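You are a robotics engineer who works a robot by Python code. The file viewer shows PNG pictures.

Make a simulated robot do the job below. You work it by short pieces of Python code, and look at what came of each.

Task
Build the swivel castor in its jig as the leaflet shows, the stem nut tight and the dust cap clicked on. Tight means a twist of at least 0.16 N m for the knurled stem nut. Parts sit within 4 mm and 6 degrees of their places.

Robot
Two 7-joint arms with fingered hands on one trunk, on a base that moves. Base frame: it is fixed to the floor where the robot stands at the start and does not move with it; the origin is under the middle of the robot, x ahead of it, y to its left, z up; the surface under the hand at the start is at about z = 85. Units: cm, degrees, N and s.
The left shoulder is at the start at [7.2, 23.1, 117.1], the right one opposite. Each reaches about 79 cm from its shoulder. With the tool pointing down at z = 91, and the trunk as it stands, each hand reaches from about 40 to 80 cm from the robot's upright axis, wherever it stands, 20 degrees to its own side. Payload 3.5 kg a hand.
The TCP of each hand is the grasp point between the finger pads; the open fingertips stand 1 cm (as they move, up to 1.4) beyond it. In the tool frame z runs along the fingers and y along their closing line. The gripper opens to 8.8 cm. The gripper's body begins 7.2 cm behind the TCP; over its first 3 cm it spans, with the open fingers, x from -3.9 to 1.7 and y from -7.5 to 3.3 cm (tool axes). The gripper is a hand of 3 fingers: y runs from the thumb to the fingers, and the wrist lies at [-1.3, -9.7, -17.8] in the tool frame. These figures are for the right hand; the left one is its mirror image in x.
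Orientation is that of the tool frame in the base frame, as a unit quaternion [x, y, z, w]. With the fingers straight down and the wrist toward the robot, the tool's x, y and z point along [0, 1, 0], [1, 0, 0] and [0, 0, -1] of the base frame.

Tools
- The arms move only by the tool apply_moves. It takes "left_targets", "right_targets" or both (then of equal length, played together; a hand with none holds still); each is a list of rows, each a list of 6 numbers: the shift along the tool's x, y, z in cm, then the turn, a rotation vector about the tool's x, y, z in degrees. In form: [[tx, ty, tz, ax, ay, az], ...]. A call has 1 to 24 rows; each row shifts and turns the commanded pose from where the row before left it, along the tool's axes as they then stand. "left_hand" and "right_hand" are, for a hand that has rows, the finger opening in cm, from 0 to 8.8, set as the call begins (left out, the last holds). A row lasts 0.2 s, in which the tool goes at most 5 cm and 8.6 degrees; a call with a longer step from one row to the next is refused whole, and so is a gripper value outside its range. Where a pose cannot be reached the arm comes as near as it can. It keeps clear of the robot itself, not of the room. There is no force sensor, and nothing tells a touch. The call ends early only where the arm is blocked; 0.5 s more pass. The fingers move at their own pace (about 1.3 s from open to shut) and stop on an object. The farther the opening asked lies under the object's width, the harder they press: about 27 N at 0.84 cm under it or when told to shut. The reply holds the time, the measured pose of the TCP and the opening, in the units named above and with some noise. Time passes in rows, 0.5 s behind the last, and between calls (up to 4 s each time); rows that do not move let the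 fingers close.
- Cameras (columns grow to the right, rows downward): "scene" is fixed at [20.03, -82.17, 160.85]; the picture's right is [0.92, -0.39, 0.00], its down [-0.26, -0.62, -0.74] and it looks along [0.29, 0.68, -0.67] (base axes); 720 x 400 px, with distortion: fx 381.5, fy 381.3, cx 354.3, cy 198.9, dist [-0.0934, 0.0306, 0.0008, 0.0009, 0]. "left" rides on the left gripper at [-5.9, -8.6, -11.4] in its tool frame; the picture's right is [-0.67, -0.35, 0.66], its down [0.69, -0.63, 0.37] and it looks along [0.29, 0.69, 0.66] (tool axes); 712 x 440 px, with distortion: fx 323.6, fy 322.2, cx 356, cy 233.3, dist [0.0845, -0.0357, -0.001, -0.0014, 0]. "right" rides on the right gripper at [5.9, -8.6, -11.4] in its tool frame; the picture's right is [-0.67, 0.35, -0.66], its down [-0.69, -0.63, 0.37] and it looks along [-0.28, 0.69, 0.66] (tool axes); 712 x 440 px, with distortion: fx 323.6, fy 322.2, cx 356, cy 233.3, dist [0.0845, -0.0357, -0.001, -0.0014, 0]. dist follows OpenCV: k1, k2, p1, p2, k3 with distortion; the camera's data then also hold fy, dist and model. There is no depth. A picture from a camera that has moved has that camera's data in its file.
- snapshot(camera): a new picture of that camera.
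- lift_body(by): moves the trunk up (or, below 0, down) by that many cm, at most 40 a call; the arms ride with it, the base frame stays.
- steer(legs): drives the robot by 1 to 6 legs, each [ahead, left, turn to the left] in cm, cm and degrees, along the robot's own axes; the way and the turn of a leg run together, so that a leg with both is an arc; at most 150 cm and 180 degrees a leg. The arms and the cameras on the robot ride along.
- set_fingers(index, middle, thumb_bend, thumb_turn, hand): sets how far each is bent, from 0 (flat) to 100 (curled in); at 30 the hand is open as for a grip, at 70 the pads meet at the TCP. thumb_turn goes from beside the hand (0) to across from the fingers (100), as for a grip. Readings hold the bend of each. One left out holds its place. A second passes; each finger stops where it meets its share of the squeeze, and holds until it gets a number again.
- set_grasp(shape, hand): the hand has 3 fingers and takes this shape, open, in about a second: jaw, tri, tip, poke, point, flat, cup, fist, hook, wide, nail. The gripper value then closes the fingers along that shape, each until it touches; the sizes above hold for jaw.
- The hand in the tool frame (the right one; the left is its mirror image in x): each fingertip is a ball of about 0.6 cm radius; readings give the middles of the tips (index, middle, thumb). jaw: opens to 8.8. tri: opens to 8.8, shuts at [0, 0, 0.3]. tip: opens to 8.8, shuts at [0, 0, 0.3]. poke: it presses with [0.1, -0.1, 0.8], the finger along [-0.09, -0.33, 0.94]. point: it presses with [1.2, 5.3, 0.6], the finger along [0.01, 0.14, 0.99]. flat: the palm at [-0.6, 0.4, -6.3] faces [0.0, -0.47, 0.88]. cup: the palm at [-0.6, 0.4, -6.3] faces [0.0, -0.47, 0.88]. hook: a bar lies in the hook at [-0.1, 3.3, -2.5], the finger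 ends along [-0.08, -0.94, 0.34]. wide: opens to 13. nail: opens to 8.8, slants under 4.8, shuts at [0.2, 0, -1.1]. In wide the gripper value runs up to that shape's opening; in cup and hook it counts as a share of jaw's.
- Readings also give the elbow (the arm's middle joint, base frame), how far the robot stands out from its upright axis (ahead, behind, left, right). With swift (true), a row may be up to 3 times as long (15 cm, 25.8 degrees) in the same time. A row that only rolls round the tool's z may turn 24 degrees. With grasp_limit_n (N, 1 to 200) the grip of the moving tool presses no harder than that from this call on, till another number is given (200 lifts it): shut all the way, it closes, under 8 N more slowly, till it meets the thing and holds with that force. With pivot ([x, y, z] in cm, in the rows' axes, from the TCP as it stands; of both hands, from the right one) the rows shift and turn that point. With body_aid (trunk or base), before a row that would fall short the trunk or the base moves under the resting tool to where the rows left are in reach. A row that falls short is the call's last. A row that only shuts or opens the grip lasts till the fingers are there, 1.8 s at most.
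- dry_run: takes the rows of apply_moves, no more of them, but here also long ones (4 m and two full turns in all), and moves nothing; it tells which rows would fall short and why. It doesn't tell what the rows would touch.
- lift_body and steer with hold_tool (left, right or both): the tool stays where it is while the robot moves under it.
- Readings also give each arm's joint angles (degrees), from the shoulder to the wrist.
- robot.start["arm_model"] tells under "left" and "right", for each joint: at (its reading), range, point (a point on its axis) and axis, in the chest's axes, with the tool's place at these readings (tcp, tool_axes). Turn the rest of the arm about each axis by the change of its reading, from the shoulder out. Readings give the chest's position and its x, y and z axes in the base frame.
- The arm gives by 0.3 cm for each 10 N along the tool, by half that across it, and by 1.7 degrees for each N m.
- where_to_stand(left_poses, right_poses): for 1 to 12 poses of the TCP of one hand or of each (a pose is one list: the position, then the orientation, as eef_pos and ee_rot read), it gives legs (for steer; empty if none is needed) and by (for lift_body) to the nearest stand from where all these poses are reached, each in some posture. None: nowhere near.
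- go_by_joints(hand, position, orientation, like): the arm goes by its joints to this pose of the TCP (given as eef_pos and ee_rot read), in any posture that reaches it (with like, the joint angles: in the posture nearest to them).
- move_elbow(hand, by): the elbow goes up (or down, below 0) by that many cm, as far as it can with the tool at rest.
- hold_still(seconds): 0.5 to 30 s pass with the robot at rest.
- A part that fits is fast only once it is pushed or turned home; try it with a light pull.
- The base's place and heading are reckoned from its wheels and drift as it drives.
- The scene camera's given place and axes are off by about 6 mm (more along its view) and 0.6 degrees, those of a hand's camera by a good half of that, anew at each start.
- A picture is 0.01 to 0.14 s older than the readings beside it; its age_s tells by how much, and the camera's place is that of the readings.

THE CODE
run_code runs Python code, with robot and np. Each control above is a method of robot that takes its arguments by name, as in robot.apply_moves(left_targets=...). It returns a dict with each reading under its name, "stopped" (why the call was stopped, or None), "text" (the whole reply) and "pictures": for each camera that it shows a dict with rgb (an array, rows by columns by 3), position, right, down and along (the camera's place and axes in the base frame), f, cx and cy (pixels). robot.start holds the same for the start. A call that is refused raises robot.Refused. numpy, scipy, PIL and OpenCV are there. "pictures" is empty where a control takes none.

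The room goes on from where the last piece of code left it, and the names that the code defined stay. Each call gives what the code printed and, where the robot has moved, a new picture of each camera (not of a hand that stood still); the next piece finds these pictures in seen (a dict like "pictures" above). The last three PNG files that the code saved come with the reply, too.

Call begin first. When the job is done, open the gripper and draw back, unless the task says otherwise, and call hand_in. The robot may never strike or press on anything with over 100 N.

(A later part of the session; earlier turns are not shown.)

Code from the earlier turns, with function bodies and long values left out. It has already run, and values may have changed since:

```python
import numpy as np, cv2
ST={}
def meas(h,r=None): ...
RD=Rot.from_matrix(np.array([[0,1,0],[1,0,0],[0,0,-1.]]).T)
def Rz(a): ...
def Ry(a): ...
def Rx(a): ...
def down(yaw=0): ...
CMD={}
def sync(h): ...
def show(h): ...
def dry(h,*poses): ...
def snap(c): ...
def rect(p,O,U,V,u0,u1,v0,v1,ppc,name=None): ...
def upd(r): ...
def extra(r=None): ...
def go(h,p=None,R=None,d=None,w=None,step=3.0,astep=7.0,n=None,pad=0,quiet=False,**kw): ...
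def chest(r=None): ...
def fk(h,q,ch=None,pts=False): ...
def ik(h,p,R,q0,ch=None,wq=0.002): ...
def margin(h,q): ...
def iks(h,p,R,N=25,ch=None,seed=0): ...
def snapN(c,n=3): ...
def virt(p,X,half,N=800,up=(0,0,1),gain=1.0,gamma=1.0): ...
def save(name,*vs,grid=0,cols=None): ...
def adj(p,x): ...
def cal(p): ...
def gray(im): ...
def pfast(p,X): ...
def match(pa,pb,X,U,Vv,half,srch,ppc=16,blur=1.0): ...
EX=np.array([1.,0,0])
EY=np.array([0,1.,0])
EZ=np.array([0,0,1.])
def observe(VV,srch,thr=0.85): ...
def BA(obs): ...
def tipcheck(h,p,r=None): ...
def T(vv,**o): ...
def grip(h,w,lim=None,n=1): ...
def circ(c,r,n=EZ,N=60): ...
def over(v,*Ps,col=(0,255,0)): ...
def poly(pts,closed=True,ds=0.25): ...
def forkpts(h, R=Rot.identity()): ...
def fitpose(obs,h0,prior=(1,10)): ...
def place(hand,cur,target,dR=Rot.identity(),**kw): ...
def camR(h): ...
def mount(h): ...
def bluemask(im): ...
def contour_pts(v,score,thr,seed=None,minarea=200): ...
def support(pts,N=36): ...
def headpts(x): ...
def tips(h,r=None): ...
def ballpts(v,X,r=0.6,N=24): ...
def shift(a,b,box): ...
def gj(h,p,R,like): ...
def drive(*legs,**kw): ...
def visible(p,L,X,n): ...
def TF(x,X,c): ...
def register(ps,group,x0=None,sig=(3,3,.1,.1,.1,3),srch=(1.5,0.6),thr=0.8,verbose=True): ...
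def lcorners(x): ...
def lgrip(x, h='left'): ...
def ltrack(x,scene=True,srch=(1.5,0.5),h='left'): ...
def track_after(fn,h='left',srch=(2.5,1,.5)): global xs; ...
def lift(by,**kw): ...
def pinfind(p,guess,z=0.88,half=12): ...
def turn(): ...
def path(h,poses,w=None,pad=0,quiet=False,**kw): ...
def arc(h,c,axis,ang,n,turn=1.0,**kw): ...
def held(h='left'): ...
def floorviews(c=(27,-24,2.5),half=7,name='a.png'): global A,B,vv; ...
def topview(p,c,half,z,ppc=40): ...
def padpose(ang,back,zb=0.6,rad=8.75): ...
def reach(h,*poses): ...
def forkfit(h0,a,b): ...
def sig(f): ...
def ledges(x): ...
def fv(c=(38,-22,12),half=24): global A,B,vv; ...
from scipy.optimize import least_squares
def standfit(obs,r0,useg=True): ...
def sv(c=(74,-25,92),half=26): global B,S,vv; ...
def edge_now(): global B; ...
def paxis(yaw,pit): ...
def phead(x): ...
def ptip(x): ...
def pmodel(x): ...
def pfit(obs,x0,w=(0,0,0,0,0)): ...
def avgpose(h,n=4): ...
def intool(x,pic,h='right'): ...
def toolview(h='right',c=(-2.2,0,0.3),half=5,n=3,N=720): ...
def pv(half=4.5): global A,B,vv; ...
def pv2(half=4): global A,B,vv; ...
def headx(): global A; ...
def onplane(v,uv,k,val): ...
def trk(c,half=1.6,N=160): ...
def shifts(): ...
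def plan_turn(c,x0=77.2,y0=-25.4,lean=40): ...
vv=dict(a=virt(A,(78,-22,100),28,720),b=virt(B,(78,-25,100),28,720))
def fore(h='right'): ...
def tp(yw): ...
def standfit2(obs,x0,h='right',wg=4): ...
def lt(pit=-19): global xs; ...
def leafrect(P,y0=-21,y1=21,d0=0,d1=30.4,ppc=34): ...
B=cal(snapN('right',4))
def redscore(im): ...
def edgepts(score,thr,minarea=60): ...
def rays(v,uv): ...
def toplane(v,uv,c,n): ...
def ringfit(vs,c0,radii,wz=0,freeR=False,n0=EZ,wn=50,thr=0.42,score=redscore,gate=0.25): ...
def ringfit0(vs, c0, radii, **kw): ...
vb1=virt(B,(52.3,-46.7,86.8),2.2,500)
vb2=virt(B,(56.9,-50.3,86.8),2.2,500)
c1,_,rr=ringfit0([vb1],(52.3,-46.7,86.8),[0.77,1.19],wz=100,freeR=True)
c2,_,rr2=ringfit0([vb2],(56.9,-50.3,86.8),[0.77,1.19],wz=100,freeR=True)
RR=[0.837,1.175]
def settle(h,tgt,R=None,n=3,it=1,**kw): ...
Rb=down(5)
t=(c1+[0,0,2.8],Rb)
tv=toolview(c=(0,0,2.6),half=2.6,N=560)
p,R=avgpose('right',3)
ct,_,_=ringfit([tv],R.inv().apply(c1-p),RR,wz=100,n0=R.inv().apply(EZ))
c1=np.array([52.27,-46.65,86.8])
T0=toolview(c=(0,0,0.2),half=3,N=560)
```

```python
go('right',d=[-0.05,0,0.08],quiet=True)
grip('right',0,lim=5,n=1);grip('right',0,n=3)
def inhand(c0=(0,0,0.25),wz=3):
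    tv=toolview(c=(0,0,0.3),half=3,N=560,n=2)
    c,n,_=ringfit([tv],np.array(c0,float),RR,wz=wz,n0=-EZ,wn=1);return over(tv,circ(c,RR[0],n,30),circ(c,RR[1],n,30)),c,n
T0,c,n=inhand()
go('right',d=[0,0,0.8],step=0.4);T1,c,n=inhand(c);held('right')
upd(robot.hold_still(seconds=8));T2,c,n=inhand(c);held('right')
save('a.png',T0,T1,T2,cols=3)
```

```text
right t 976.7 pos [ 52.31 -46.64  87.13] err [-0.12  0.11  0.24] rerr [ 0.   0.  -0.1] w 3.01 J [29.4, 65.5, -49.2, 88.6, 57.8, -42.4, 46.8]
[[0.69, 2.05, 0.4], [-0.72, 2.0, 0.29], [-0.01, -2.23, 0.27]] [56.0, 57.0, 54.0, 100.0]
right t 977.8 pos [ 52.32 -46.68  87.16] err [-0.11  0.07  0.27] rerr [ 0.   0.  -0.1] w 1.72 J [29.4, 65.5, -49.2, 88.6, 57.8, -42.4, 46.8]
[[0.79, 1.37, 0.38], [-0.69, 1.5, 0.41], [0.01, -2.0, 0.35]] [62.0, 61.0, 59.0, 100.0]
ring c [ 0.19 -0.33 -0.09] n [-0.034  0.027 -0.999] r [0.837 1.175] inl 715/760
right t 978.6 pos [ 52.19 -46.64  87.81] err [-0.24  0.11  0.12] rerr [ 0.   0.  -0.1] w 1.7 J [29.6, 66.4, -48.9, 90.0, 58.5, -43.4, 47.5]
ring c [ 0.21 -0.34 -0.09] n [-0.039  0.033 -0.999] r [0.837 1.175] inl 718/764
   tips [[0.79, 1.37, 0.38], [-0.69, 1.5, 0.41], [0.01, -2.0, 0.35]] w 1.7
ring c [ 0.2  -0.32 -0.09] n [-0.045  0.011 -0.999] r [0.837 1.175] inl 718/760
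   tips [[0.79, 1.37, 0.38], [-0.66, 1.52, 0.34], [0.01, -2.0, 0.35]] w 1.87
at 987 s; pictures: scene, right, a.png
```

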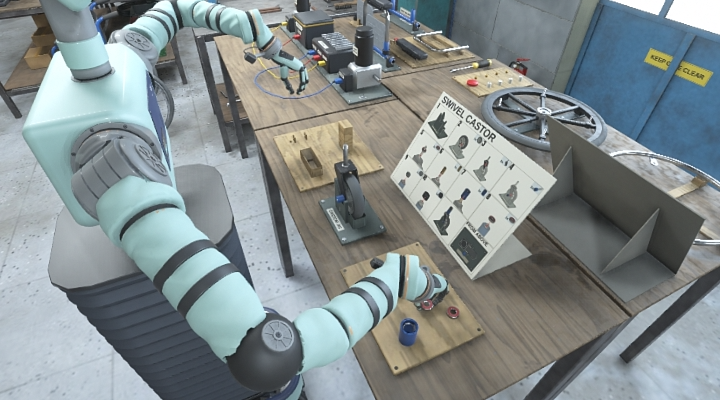

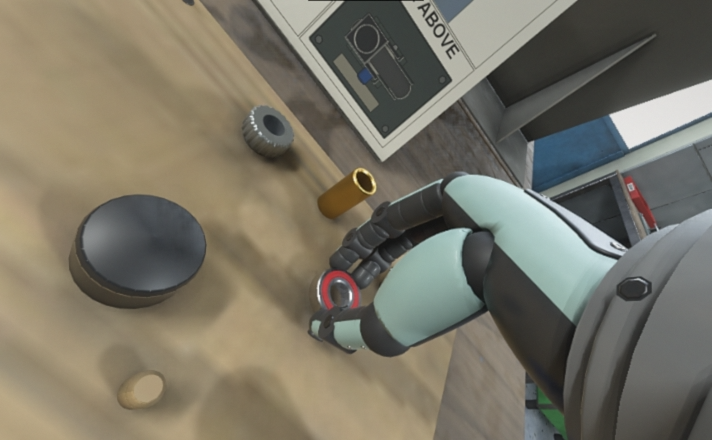

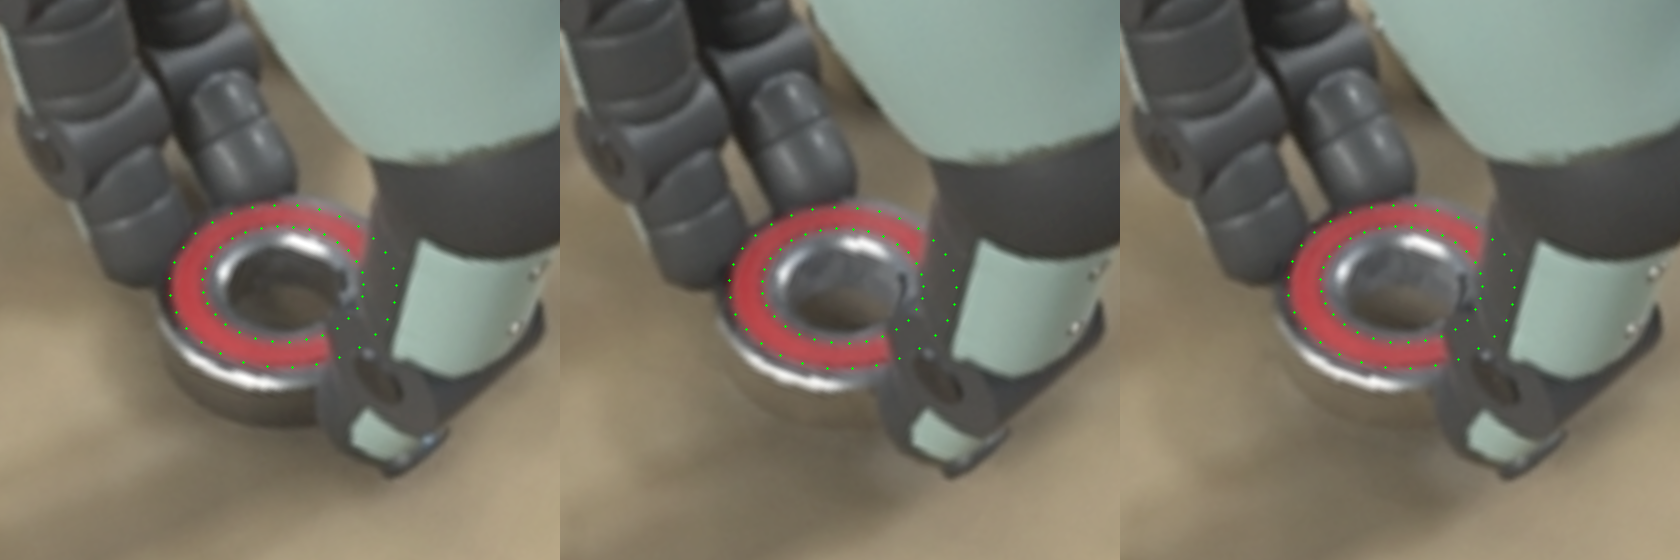

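```python
Rl2=Rz(-45)*Ry(-12)*RD
tl=(np.array([51,4.5,108.5]),Rl2)
assert reach('left',tl);go('left',*tl)
A=cal(snapN('left',3));xo=register([A],'j')[0]
stem=np.array([49.05,-9.25,106.75])+np.array([-0.3,-0.25,0])
Rs=down(45)
tt=[(np.array([52,-45,97.]),down(10)),(np.array([50,-28,111.]),down(35)),(stem+[0,0,3.3],Rs)]
assert reach('right',*tt)
for t in tt: go('right',*t,step=2.0,astep=4,quiet=True)
show('right');held('right')
def two(c,half=3.2,n=3,gamma=.8):
    global A,B,vv
    A=cal(snapN('left',n));B=cal(snapN('right',n))
    vv=dict(a=virt(A,c,half,720,gamma=gamma),b=virt(B,c,half,720,gamma=gamma));return vv
two(stem+[0,0,0.8]);save('a.png',*vv.values(),grid=50)
```

```text
left t 988.2 pos [ 50.91   4.31 108.52] err [-0.09 -0.19  0.02] rerr [-0.2 -0.1  0. ] w 0.59 J [54.3, 62.3, -49.5, 114.2, 81.2, -56.1, 32.6]
j n 7 rms 0.28 x [-0.3  -0.25 -0.08  0.03  0.01 -0.31] c [ 46.5 -12.8  86.2]
right t 995.4 pos [ 48.74  -9.31 110.03] err [-0.01  0.19 -0.02] rerr [-0.1 -0.2 -0.3] w 1.87 J [72.6, 41.9, -59.1, 108.2, 84.9, -81.6, 59.7]
   tips [[0.79, 1.37, 0.38], [-0.66, 1.52, 0.34], [0.01, -2.0, 0.35]] w 1.87
at 995 s; pictures: scene, right, left, a.png
```

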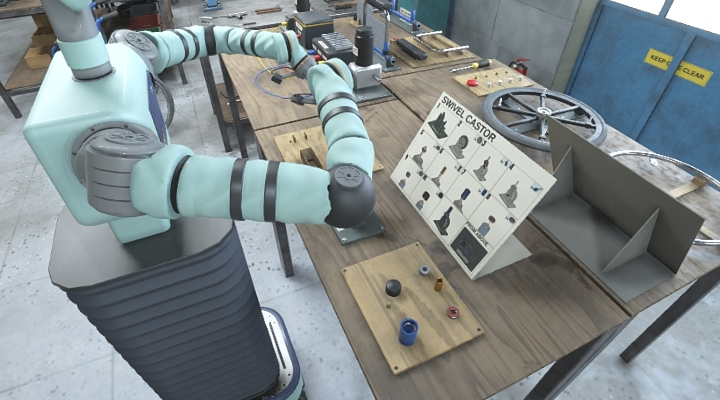

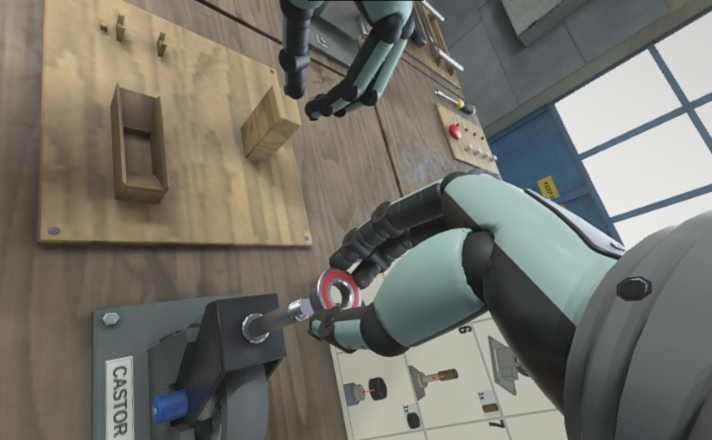

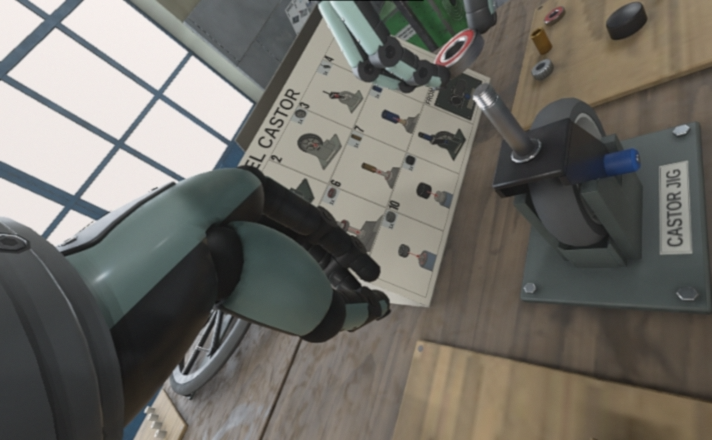

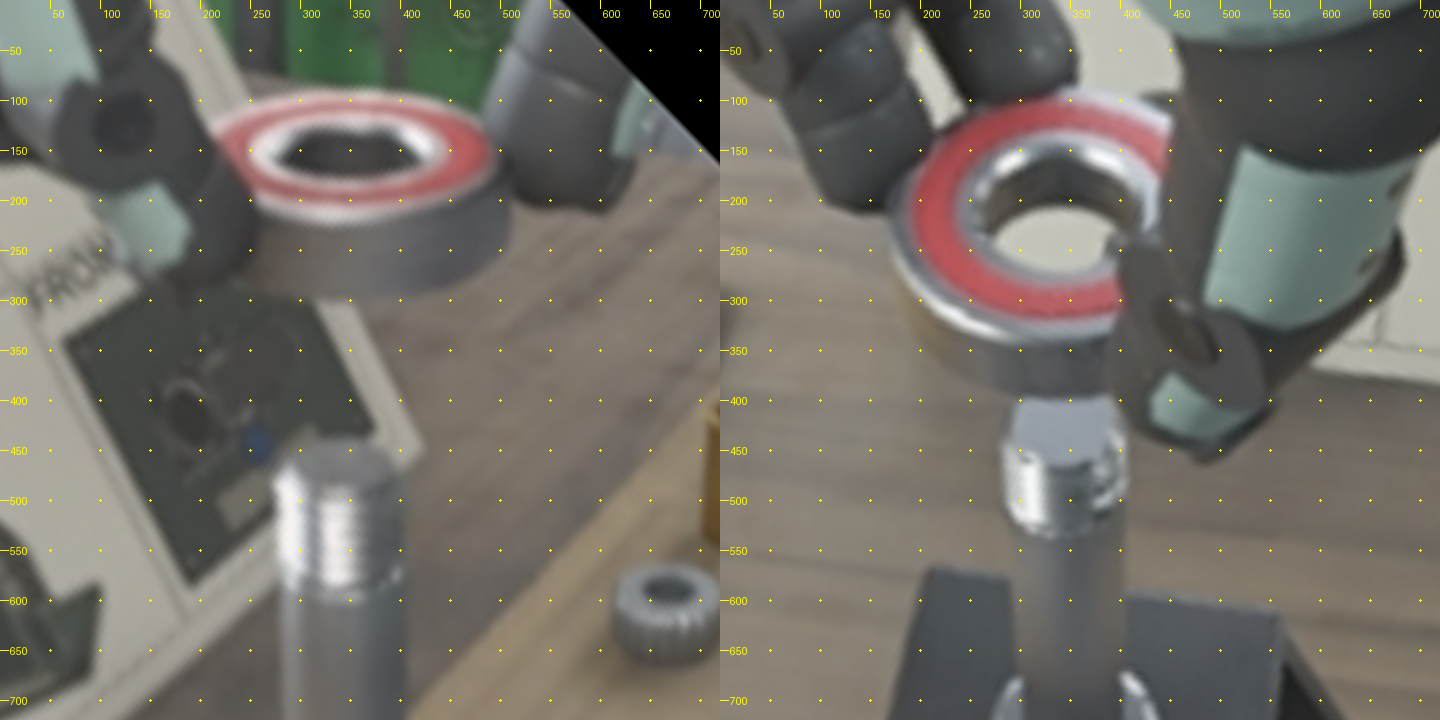

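```python
def lat(pa,pb):
    # xy from the sideways positions in the two views (u only matters)
    M=[];b=[]
    for v,uv in ((vv['a'],pa),(vv['b'],pb)):
        d=rays(v,np.array([uv],float))[0];n=np.array([-d[1],d[0]]);n/=np.linalg.norm(n);M.append(n);b.append(n@np.array(v['position'])[:2])
    return np.linalg.solve(M,b)
def ringuv(v,c0,thr=0.3):
    c,n,_=ringfit([v],c0,RR,wz=3,wn=3,thr=thr,freeR=False);return pfast(v,c[None])[0],c,n
c0,e=T(vv,a=(349,150),b=(337,208));print(c0,e)
ua,ca,na=ringuv(vv['a'],c0,0.22);ub,cb,nb=ringuv(vv['b'],c0,0.42)
print(ua,ub,lat(ua,ub),T(vv,a=ua,b=ub))
print('stem top',T(vv,a=(339,459),b=(344,425)),lat((339,459),(344,425)),'low',lat((344,700),(349,670)))
save('a.png',over(vv['a'],circ(ca,RR[0],na),circ(ca,RR[1],na)),over(vv['b'],circ(cb,RR[0],nb),circ(cb,RR[1],nb)))
```

```text
[ 48.73  -9.32 109.6 ] [3.6, 3.7]
ring c [ 48.51  -8.9  109.81] n [ 0.015 -0.011  1.   ] r [0.837 1.175] inl 788/1249
ring c [ 48.43  -9.4  109.99] n [0.001 0.068 0.998] r [0.837 1.175] inl 710/980
[350.074 150.478] [341.113 200.508] [48.759 -9.344] (array([ 48.76,  -9.34, 109.61]), [0.6, 0.6])
stem top (array([ 48.82,  -9.34, 106.55]), [7.7, 7.5]) [48.871 -9.328] low [48.845 -9.36 ]
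at 995 s; pictures: a.png
```

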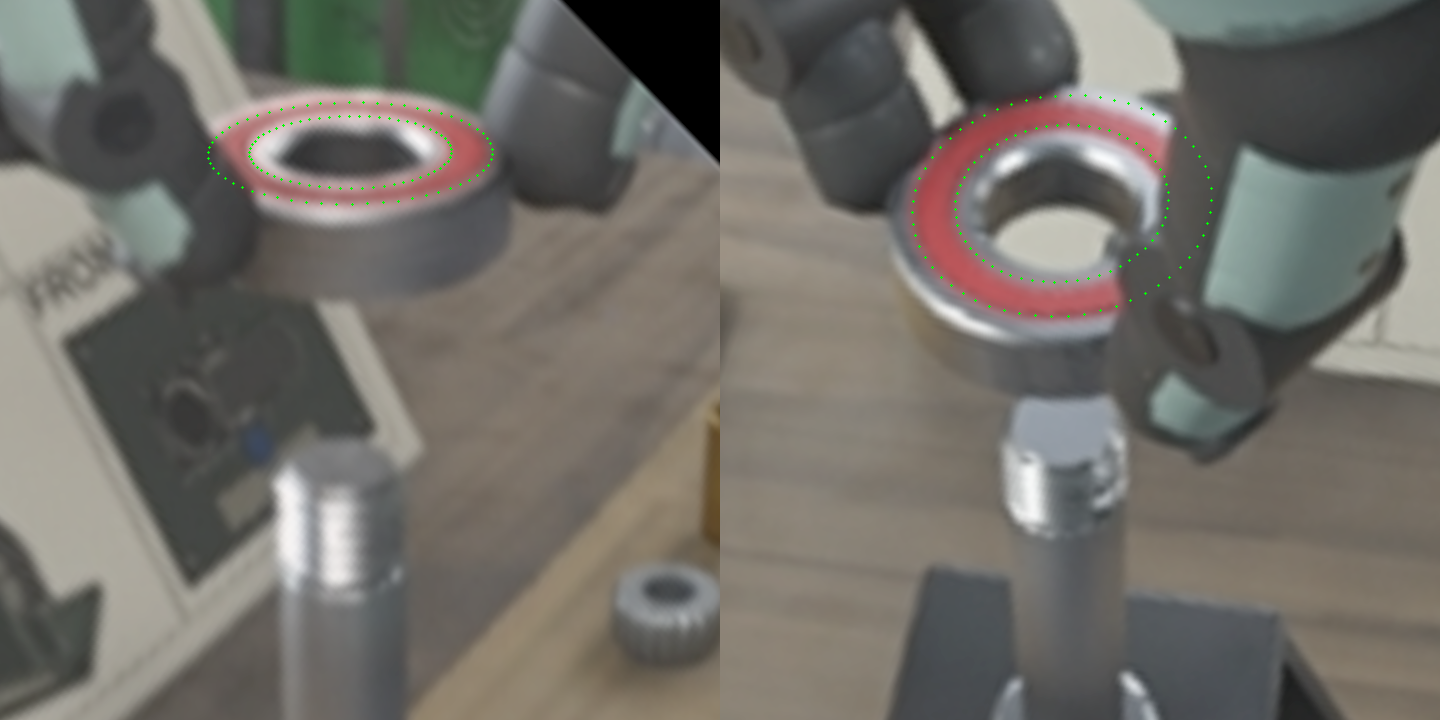

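```python
go('right',d=[0.1,0,-1.9],step=0.6)
two(np.array([48.85,-9.35,106.9]),2.4)
c0=np.array([48.86,-9.33,107.7])
ua,ca,na=ringuv(vv['a'],c0,0.22);ub,cb,nb=ringuv(vv['b'],c0,0.42);print(ua,ub,lat(ua,ub),T(vv,a=ua,b=ub))
cc=T(vv,a=ua,b=ub)[0]
mm=np.vstack([circ(cc-[0,0,dz],0.58,EZ,24) for dz in (1.5,2.5,3.5)])
save('a.png',*[over(v,mm) for v in vv.values()],grid=50)
```

```text
right t 996.5 pos [ 48.85  -9.43 108.3 ] err [0.   0.07 0.15] rerr [-0.1 -0.2 -0.3] w 1.87 J [70.4, 41.2, -59.9, 107.9, 82.0, -80.1, 58.8]
ring c [ 48.62  -9.22 107.85] n [-0.003  0.007  1.   ] r [0.837 1.175] inl 1143/1350
ring c [ 48.47  -9.49 108.18] n [0.001 0.068 0.998] r [0.837 1.175] inl 896/1238
[380.124 246.552] [371.612 275.815] [48.751 -9.443] (array([ 48.78,  -9.43, 107.76]), [6.9, 7.1])
at 996 s; pictures: scene, right, a.png
```

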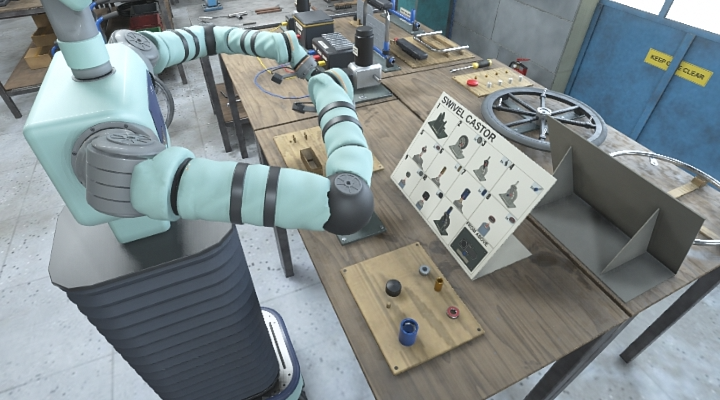

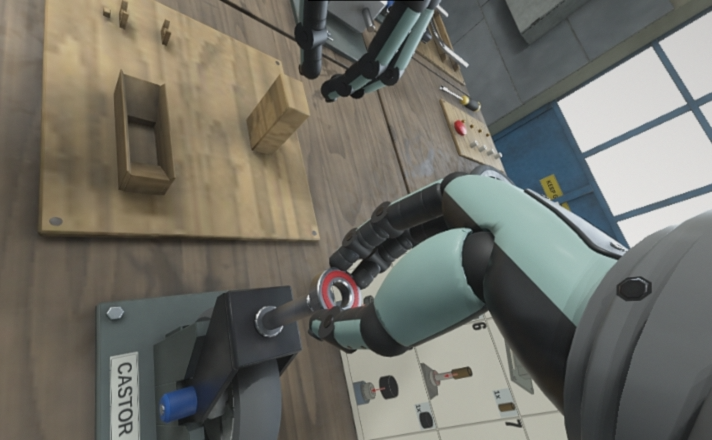

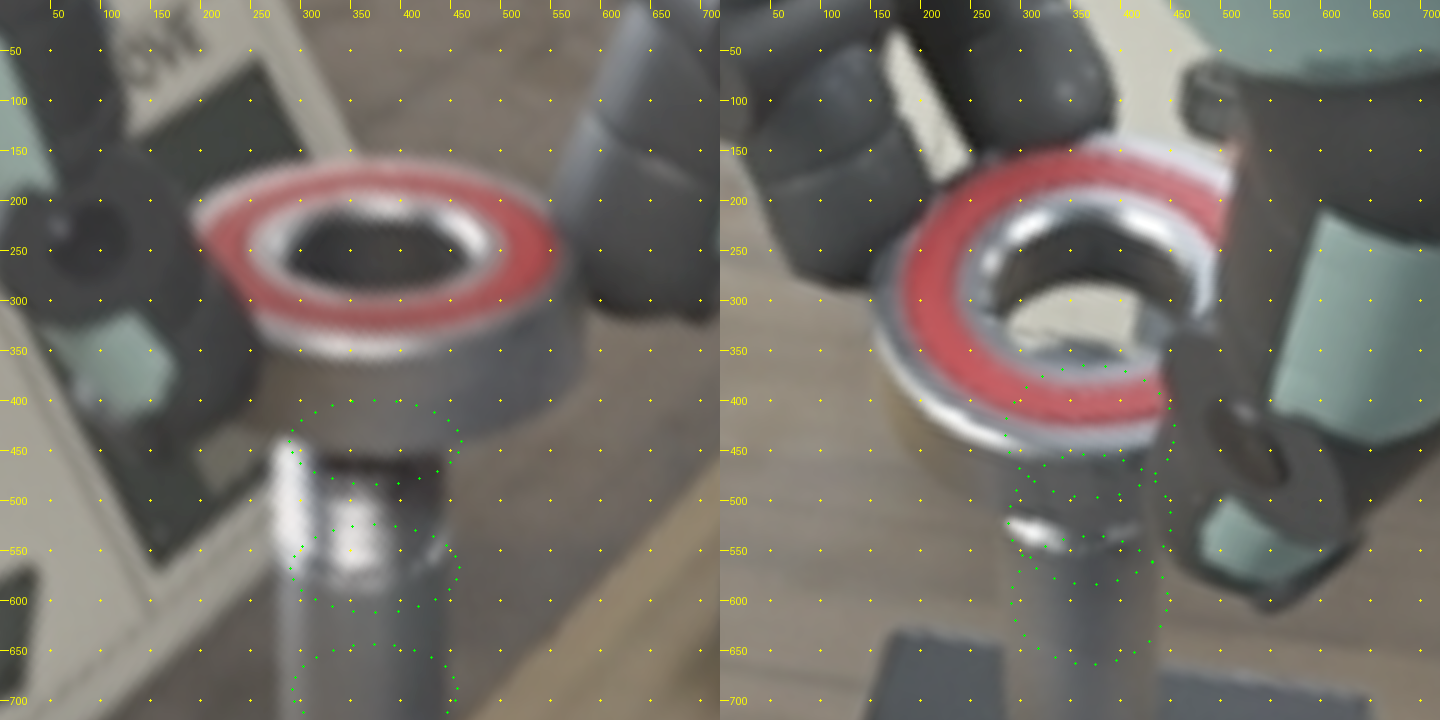

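```python
def bcheck(z,half=2.4):
    two(np.array([48.85,-9.35,z-0.8]),half)
    c0=np.array([48.86,-9.33,z])
    ua,ca,na=ringuv(vv['a'],c0,0.22);ub,cb,nb=ringuv(vv['b'],c0,0.42);print(np.round(ua),np.round(ub),lat(ua,ub))
    cc=T(vv,a=ua,b=ub)[0];cc[:2]=lat(ua,ub);print(cc)
    mm=np.vstack([circ(cc-[0,0,dz],0.58,EZ,24) for dz in (2.5,3.5)])
    save('a.png',*[over(v,mm) for v in vv.values()],grid=50)
go('right',d=[0.1,0.11,0],step=0.6);bcheck(107.75)
```

```text
right t 996.8 pos [ 48.84  -9.38 108.14] err [-0.11  0.01 -0.01] rerr [-0.2 -0.2 -0.3] w 1.87 J [70.4, 41.0, -59.9, 107.5, 81.9, -80.0, 58.6]
ring c [ 48.61  -9.   107.88] n [0.    0.002 1.   ] r [0.837 1.175] inl 1100/1355
ring c [ 48.46  -9.3  108.11] n [0.001 0.063 0.998] r [0.837 1.175] inl 896/1235
[366. 263.] [342. 285.] [48.752 -9.252]
[ 48.752  -9.252 107.75 ]
at 997 s; pictures: scene, a.png
```

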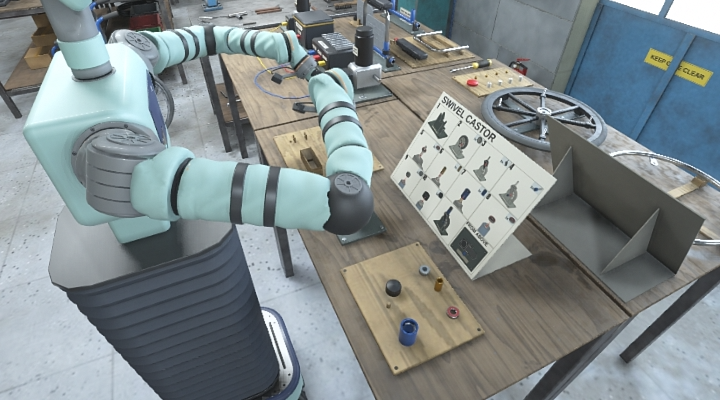

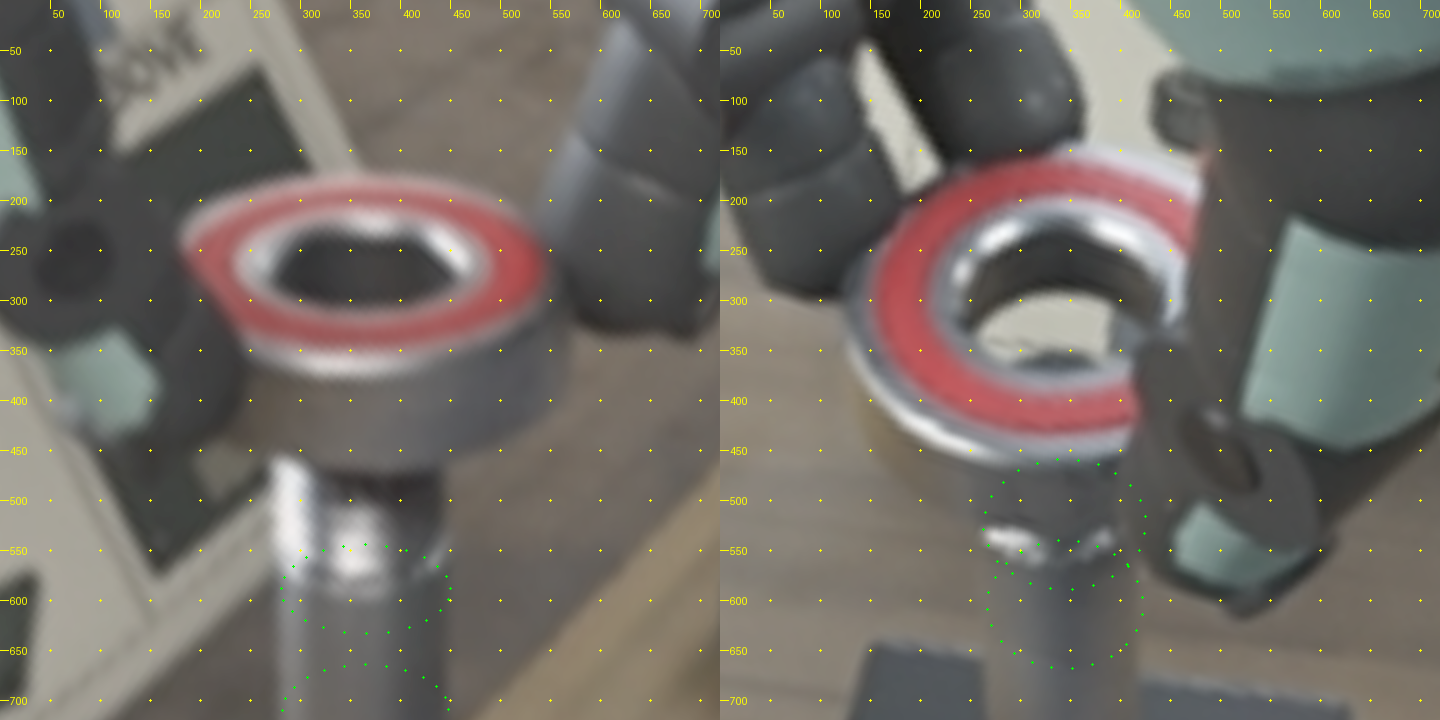

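```python
go('right',d=[0.03,0.03,-1.5],step=0.2);T0,c,n=inhand();held('right')
two(np.array([48.85,-9.35,105.8]),3)
save('a.png',vv['a'],vv['b'])
```

```text
right t 998.7 pos [ 48.99  -9.3  106.63] err [ 0.01  0.06 -0.02] rerr [-0.1 -0.2 -0.3] w 1.87 J [68.9, 40.4, -60.6, 107.1, 79.7, -78.8, 58.1]
ring c [ 0.11 -0.2   0.02] n [ 0.049  0.043 -0.998] r [0.837 1.175] inl 620/737
   tips [[0.79, 1.37, 0.38], [-0.66, 1.52, 0.34], [0.12, -2.04, 0.26]] w 1.87
at 999 s; pictures: scene, right, a.png
```

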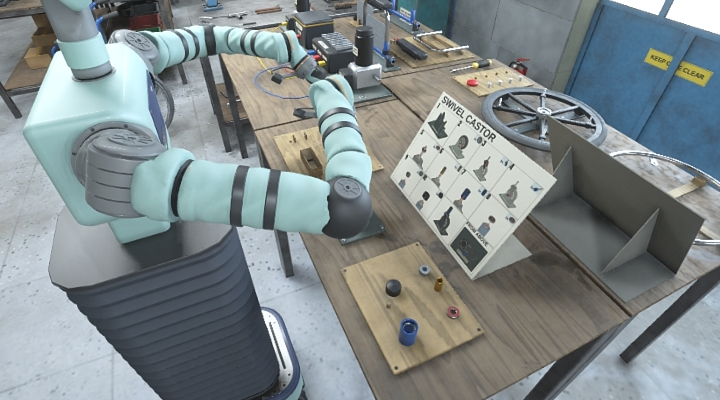

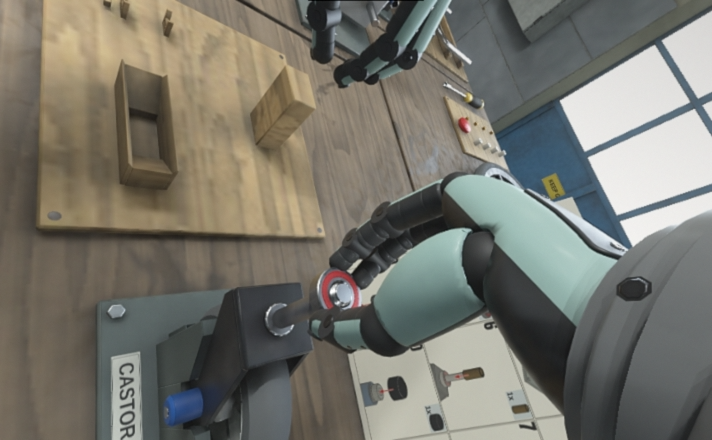

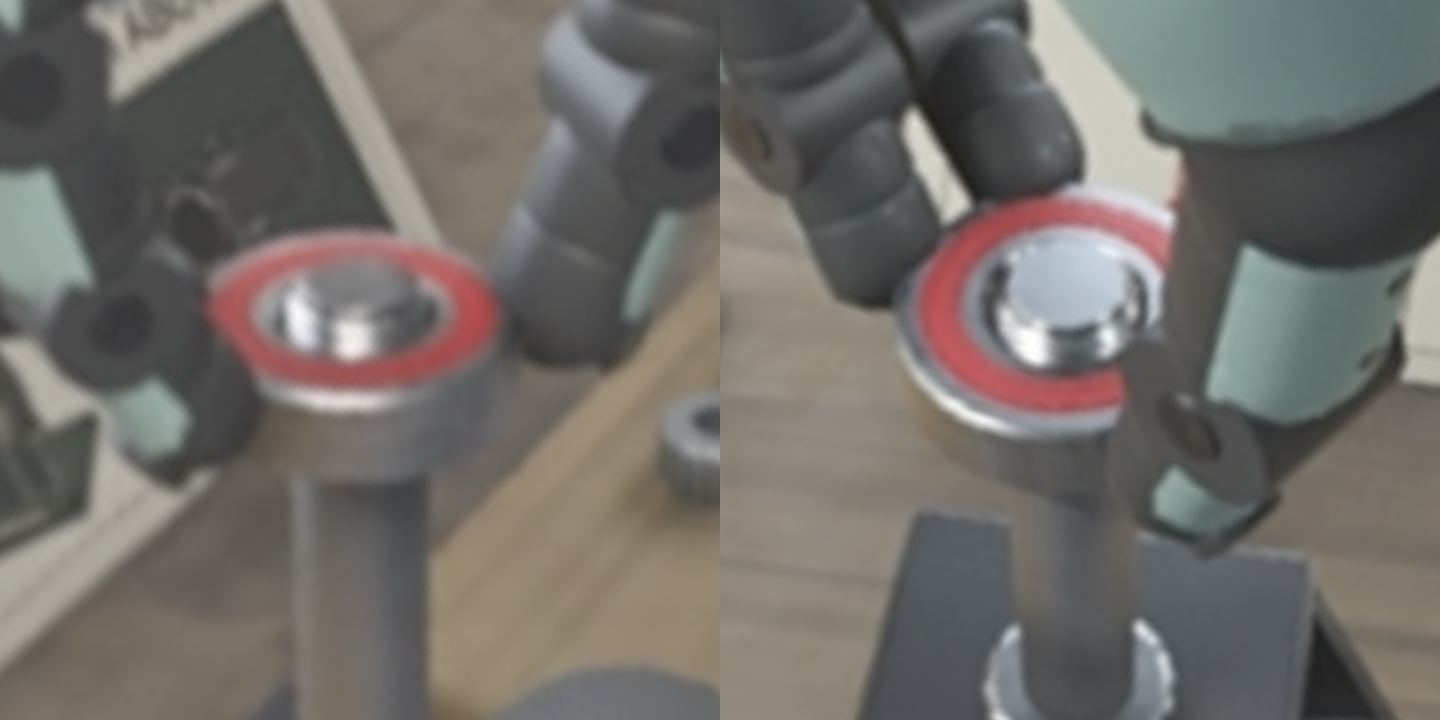

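```python
go('right',d=[0,-0.02,-2.2],step=0.4);held('right')
go('right',d=[0,-0.02,-2.1],step=0.4);held('right')
two(np.array([48.85,-9.35,103]),4.5);va=vv['a']
grip('right',4.6,n=3)
go('right',d=[0,0,7.5],step=1.5)
two(np.array([48.85,-9.35,103]),4.5)
save('a.png',va,vv['a'])
```

```text
right t 1000.2 pos [ 49.04  -9.29 104.34] err [ 0.06  0.09 -0.11] rerr [-0.1 -0.2 -0.3] w 1.87 J [66.3, 39.5, -61.5, 106.2, 76.2, -76.8, 57.0]
   tips [[0.79, 1.37, 0.38], [-0.66, 1.52, 0.34], [0.12, -2.04, 0.26]] w 1.87
right t 1001.8 pos [ 48.9   -9.29 102.25] err [-0.08  0.11 -0.1 ] rerr [-0.2 -0.2 -0.3] w 1.81 J [64.0, 38.6, -62.4, 105.2, 73.0, -74.8, 55.9]
   tips [[0.79, 1.37, 0.38], [-0.66, 1.52, 0.34], [-0.01, -1.96, 0.28]] w 1.81
right t 1003.6 pos [ 48.91  -9.3  102.28] err [-0.07  0.1  -0.07] rerr [-0.1 -0.2 -0.3] w 4.46 J [64.0, 38.6, -62.4, 105.2, 73.0, -74.8, 55.9]
[[0.7, 2.93, 0.32], [-0.73, 2.99, 0.43], [0.04, -2.98, 0.18]] [49.0, 49.0, 50.0, 100.0]
right t 1005.0 pos [ 48.9   -9.14 109.86] err [-0.08  0.26  0.01] rerr [-0.1 -0.2 -0.3] w 4.47 J [72.7, 41.5, -59.5, 107.6, 84.5, -81.1, 59.3]
at 1005 s; pictures: scene, right, a.png
```

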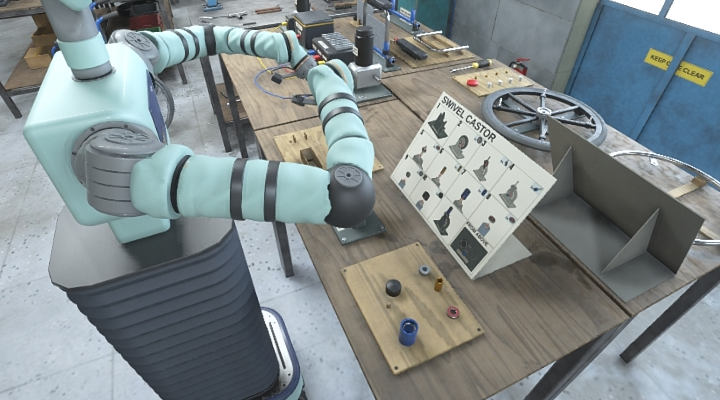

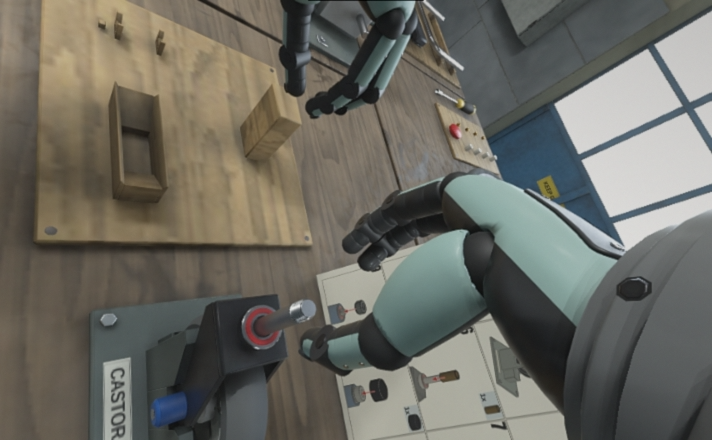

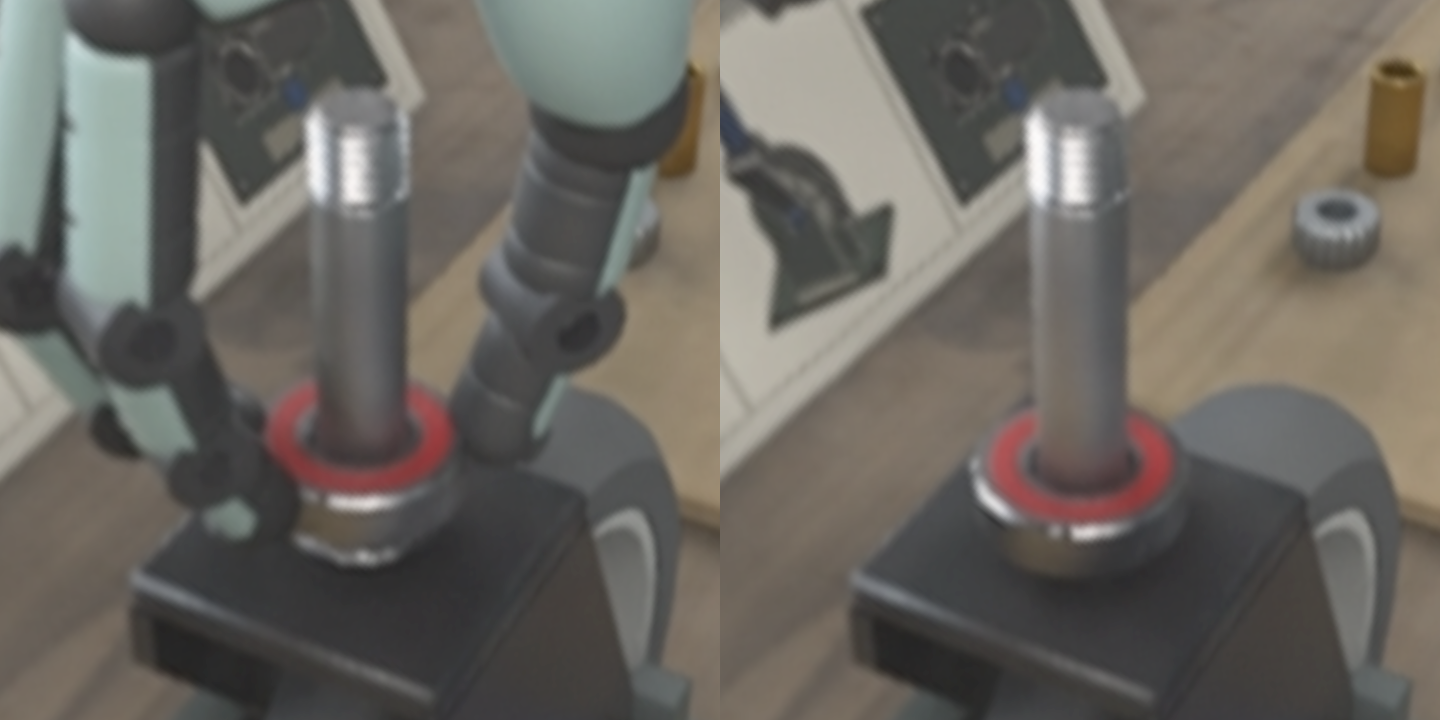

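```python
cB1,nB1,_=ringfit([vv['a'],vv['b']],np.array([48.85,-9.35,101.5]),RR,wz=0,wn=1,thr=0.35)
sp=np.array([57.3,-43.45,89.37])
tt=[(np.array([50,-26,110.]),down(30)),(sp+[1,-1.5,6.5],down(5))]
assert reach('right',*tt)
for t in tt: go('right',*t,quiet=True)
B1=cal(snapN('right',4))
settle('right',sp+[0,0,2.6],Rb,step=1.5)
B2=cal(snapN('right',4))
def cyl(c,r,h,n=EZ): return np.vstack([circ(c,r,n,40),circ(np.array(c)-np.array(n)*h,r,n,40)])
vv=dict(a=virt(B1,sp-[0,0,1.5],2.6,720),b=virt(B2,sp-[0,0,1.5],2.6,720))
save('a.png',*[over(v,cyl(sp,0.78,3.37),circ(sp,0.62)) for v in vv.values()],grid=50)
```

```text
ring c [ 48.75  -9.23 101.51] n [-0.011  0.004  1.   ] r [0.837 1.175] inl 1021/1208
right t 1012.1 pos [ 57.28 -43.52  92.  ] err [-0.1   0.04  0.21] rerr [-0.2 -0.1  0.2] w 4.47 J [41.4, 63.2, -53.2, 86.1, 64.8, -50.2, 48.7]
at 1012 s; pictures: scene, right, a.png
```

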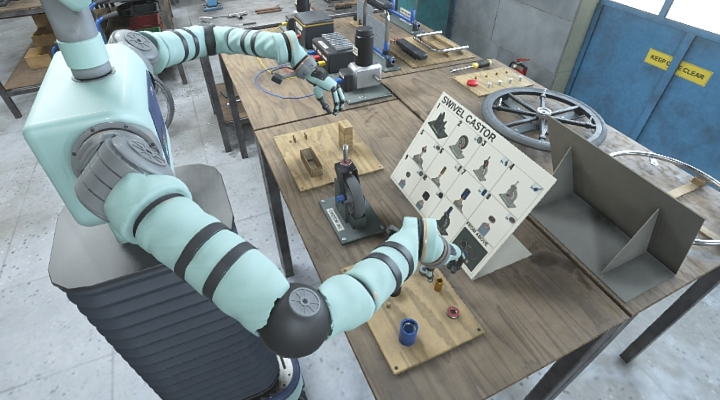

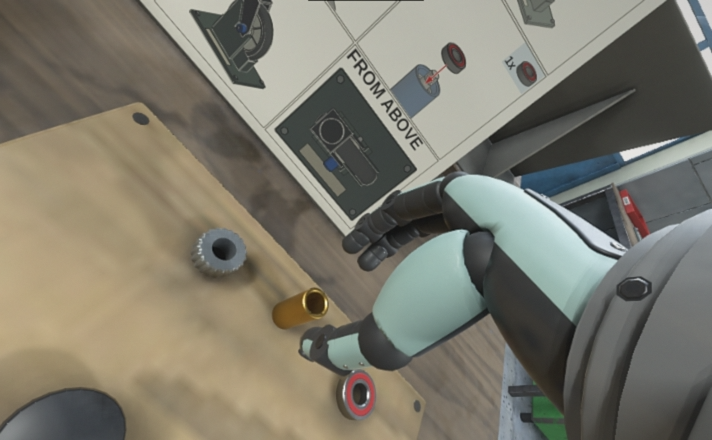

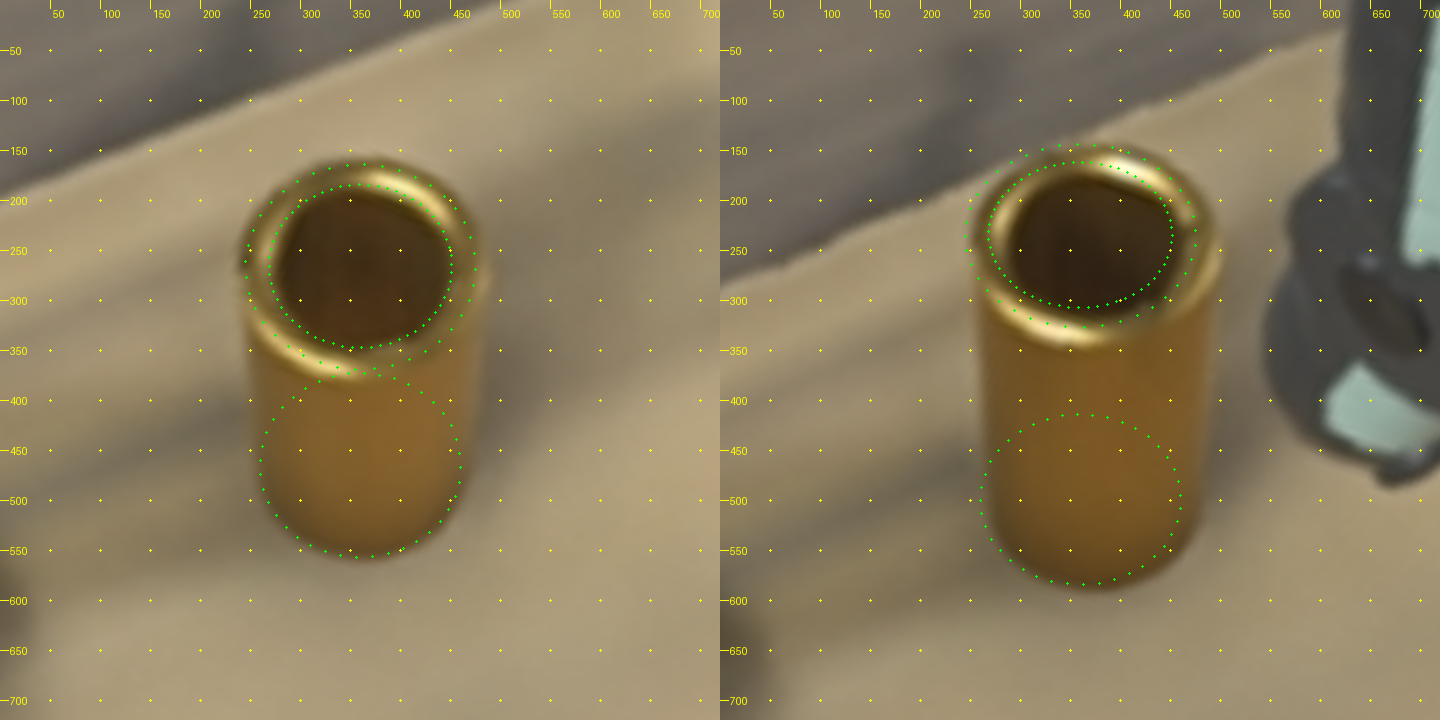

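```python
sp=np.array([57.27,-43.5,89.35])
settle('right',[sp[0]+0.03,sp[1],88.55],Rb,w=3.2,step=0.8)
T0=toolview(c=(0,0,0.8),half=3,N=560)
grip('right',0,lim=4,n=1);grip('right',0,n=3)
T1=toolview(c=(0,0,0.8),half=3,N=560)
go('right',d=[0,0,1.0],step=0.4);upd(robot.hold_still(seconds=4));held('right')
T2=toolview(c=(0,0,0.8),half=3,N=560)
mm=cyl(np.array([0,-0.03,-0.8]),0.83,3.37,-EZ)
save('a.png',*[over(t,mm) for t in (T0,T1,T2)],cols=3)
```

```text
right t 1015.0 pos [ 57.44 -43.43  88.46] err [-0.01  0.12 -0.02] rerr [-0.3 -0.   0.2] w 3.32 J [39.8, 59.5, -53.9, 81.2, 61.5, -46.3, 46.6]
right t 1016.7 pos [ 57.43 -43.44  88.45] err [-0.02  0.11 -0.03] rerr [-0.3 -0.   0.2] w 1.08 J [39.8, 59.5, -53.9, 81.2, 61.4, -46.3, 46.6]
[[0.67, 1.02, 0.27], [-0.61, 1.15, 0.29], [0.06, -1.3, 0.24]] [66.0, 65.0, 64.0, 100.0]
right t 1017.8 pos [ 57.43 -43.44  88.45] err [-0.02  0.11 -0.03] rerr [-0.3 -0.   0.2] w 1.22 J [39.8, 59.5, -53.9, 81.2, 61.4, -46.3, 46.6]
[[0.85, 0.91, 0.24], [-0.61, 1.15, 0.29], [0.09, -1.22, 0.18]] [67.0, 66.0, 63.0, 100.0]
right t 1018.8 pos [ 57.42 -43.55  89.56] err [-0.03  0.    0.08] rerr [-0.2  0.1  0.2] w 1.15 J [40.1, 60.7, -53.6, 82.9, 62.3, -47.6, 47.4]
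   tips [[0.85, 0.91, 0.24], [-0.61, 1.15, 0.29], [0.12, -1.25, 0.25]] w 1.07
at 1023 s; pictures: scene, right, a.png
```

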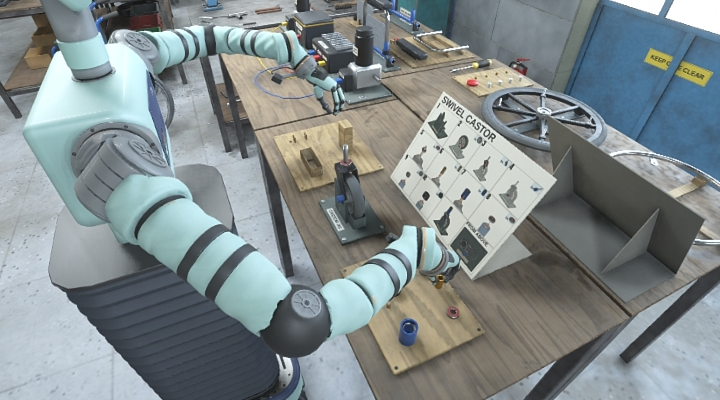

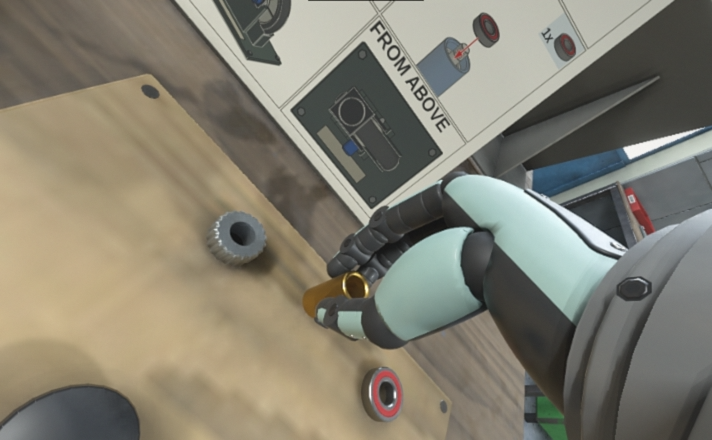

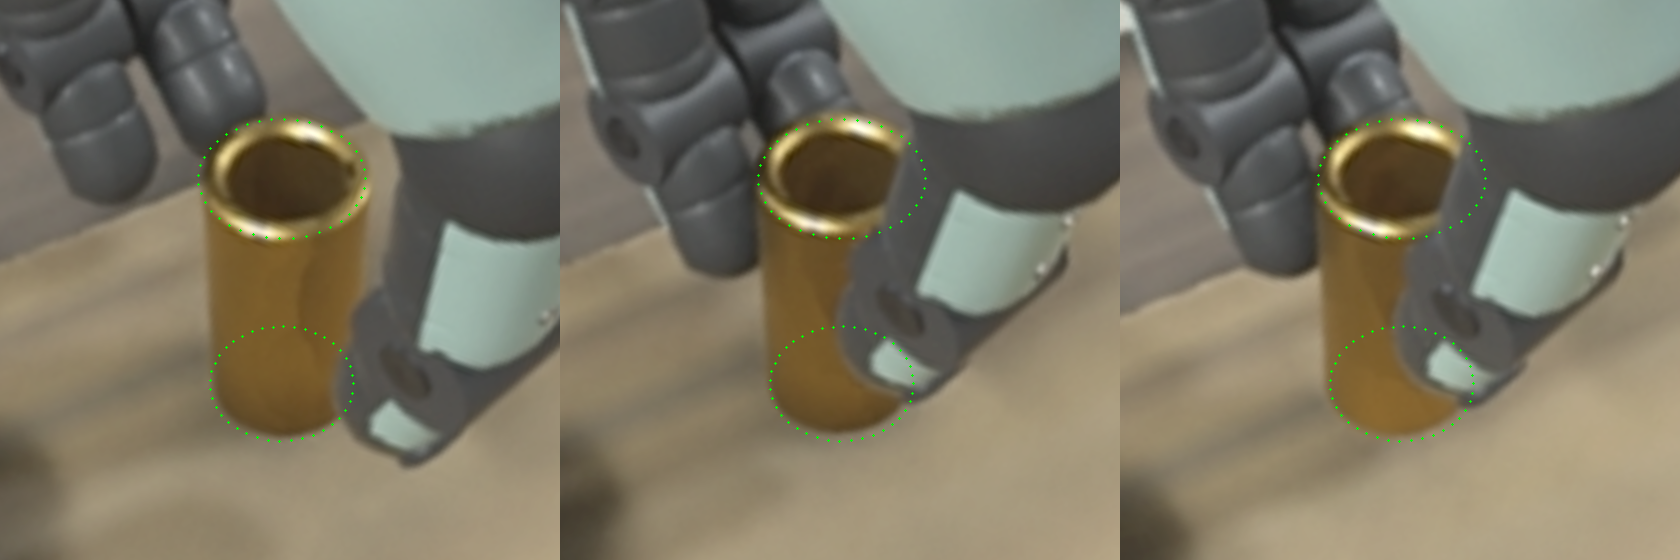

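```python
SC=np.array([48.98,-9.37,0])
tt=[(np.array([55,-41,99.]),down(10)),(np.array([50,-26,112.]),down(35)),(SC+[0,0,111.5],Rs),(SC+[0,0,110.4],Rs)]
assert reach('right',*tt)
for t in tt: go('right',*t,step=2.0,astep=4,quiet=True)
show('right');held('right')
two(np.array([48.85,-9.35,107.8]),3.6);save('a.png',*vv.values(),grid=50)
```

```text
right t 1030.5 pos [ 48.95  -9.2  110.32] err [-0.03  0.17 -0.08] rerr [ 0.1 -0.1 -0. ] w 1.17 J [73.6, 42.1, -59.9, 107.6, 85.3, -80.3, 59.2]
   tips [[0.85, 0.91, 0.24], [-0.61, 1.15, 0.29], [0.12, -1.25, 0.25]] w 1.17
at 1031 s; pictures: scene, right, a.png
```

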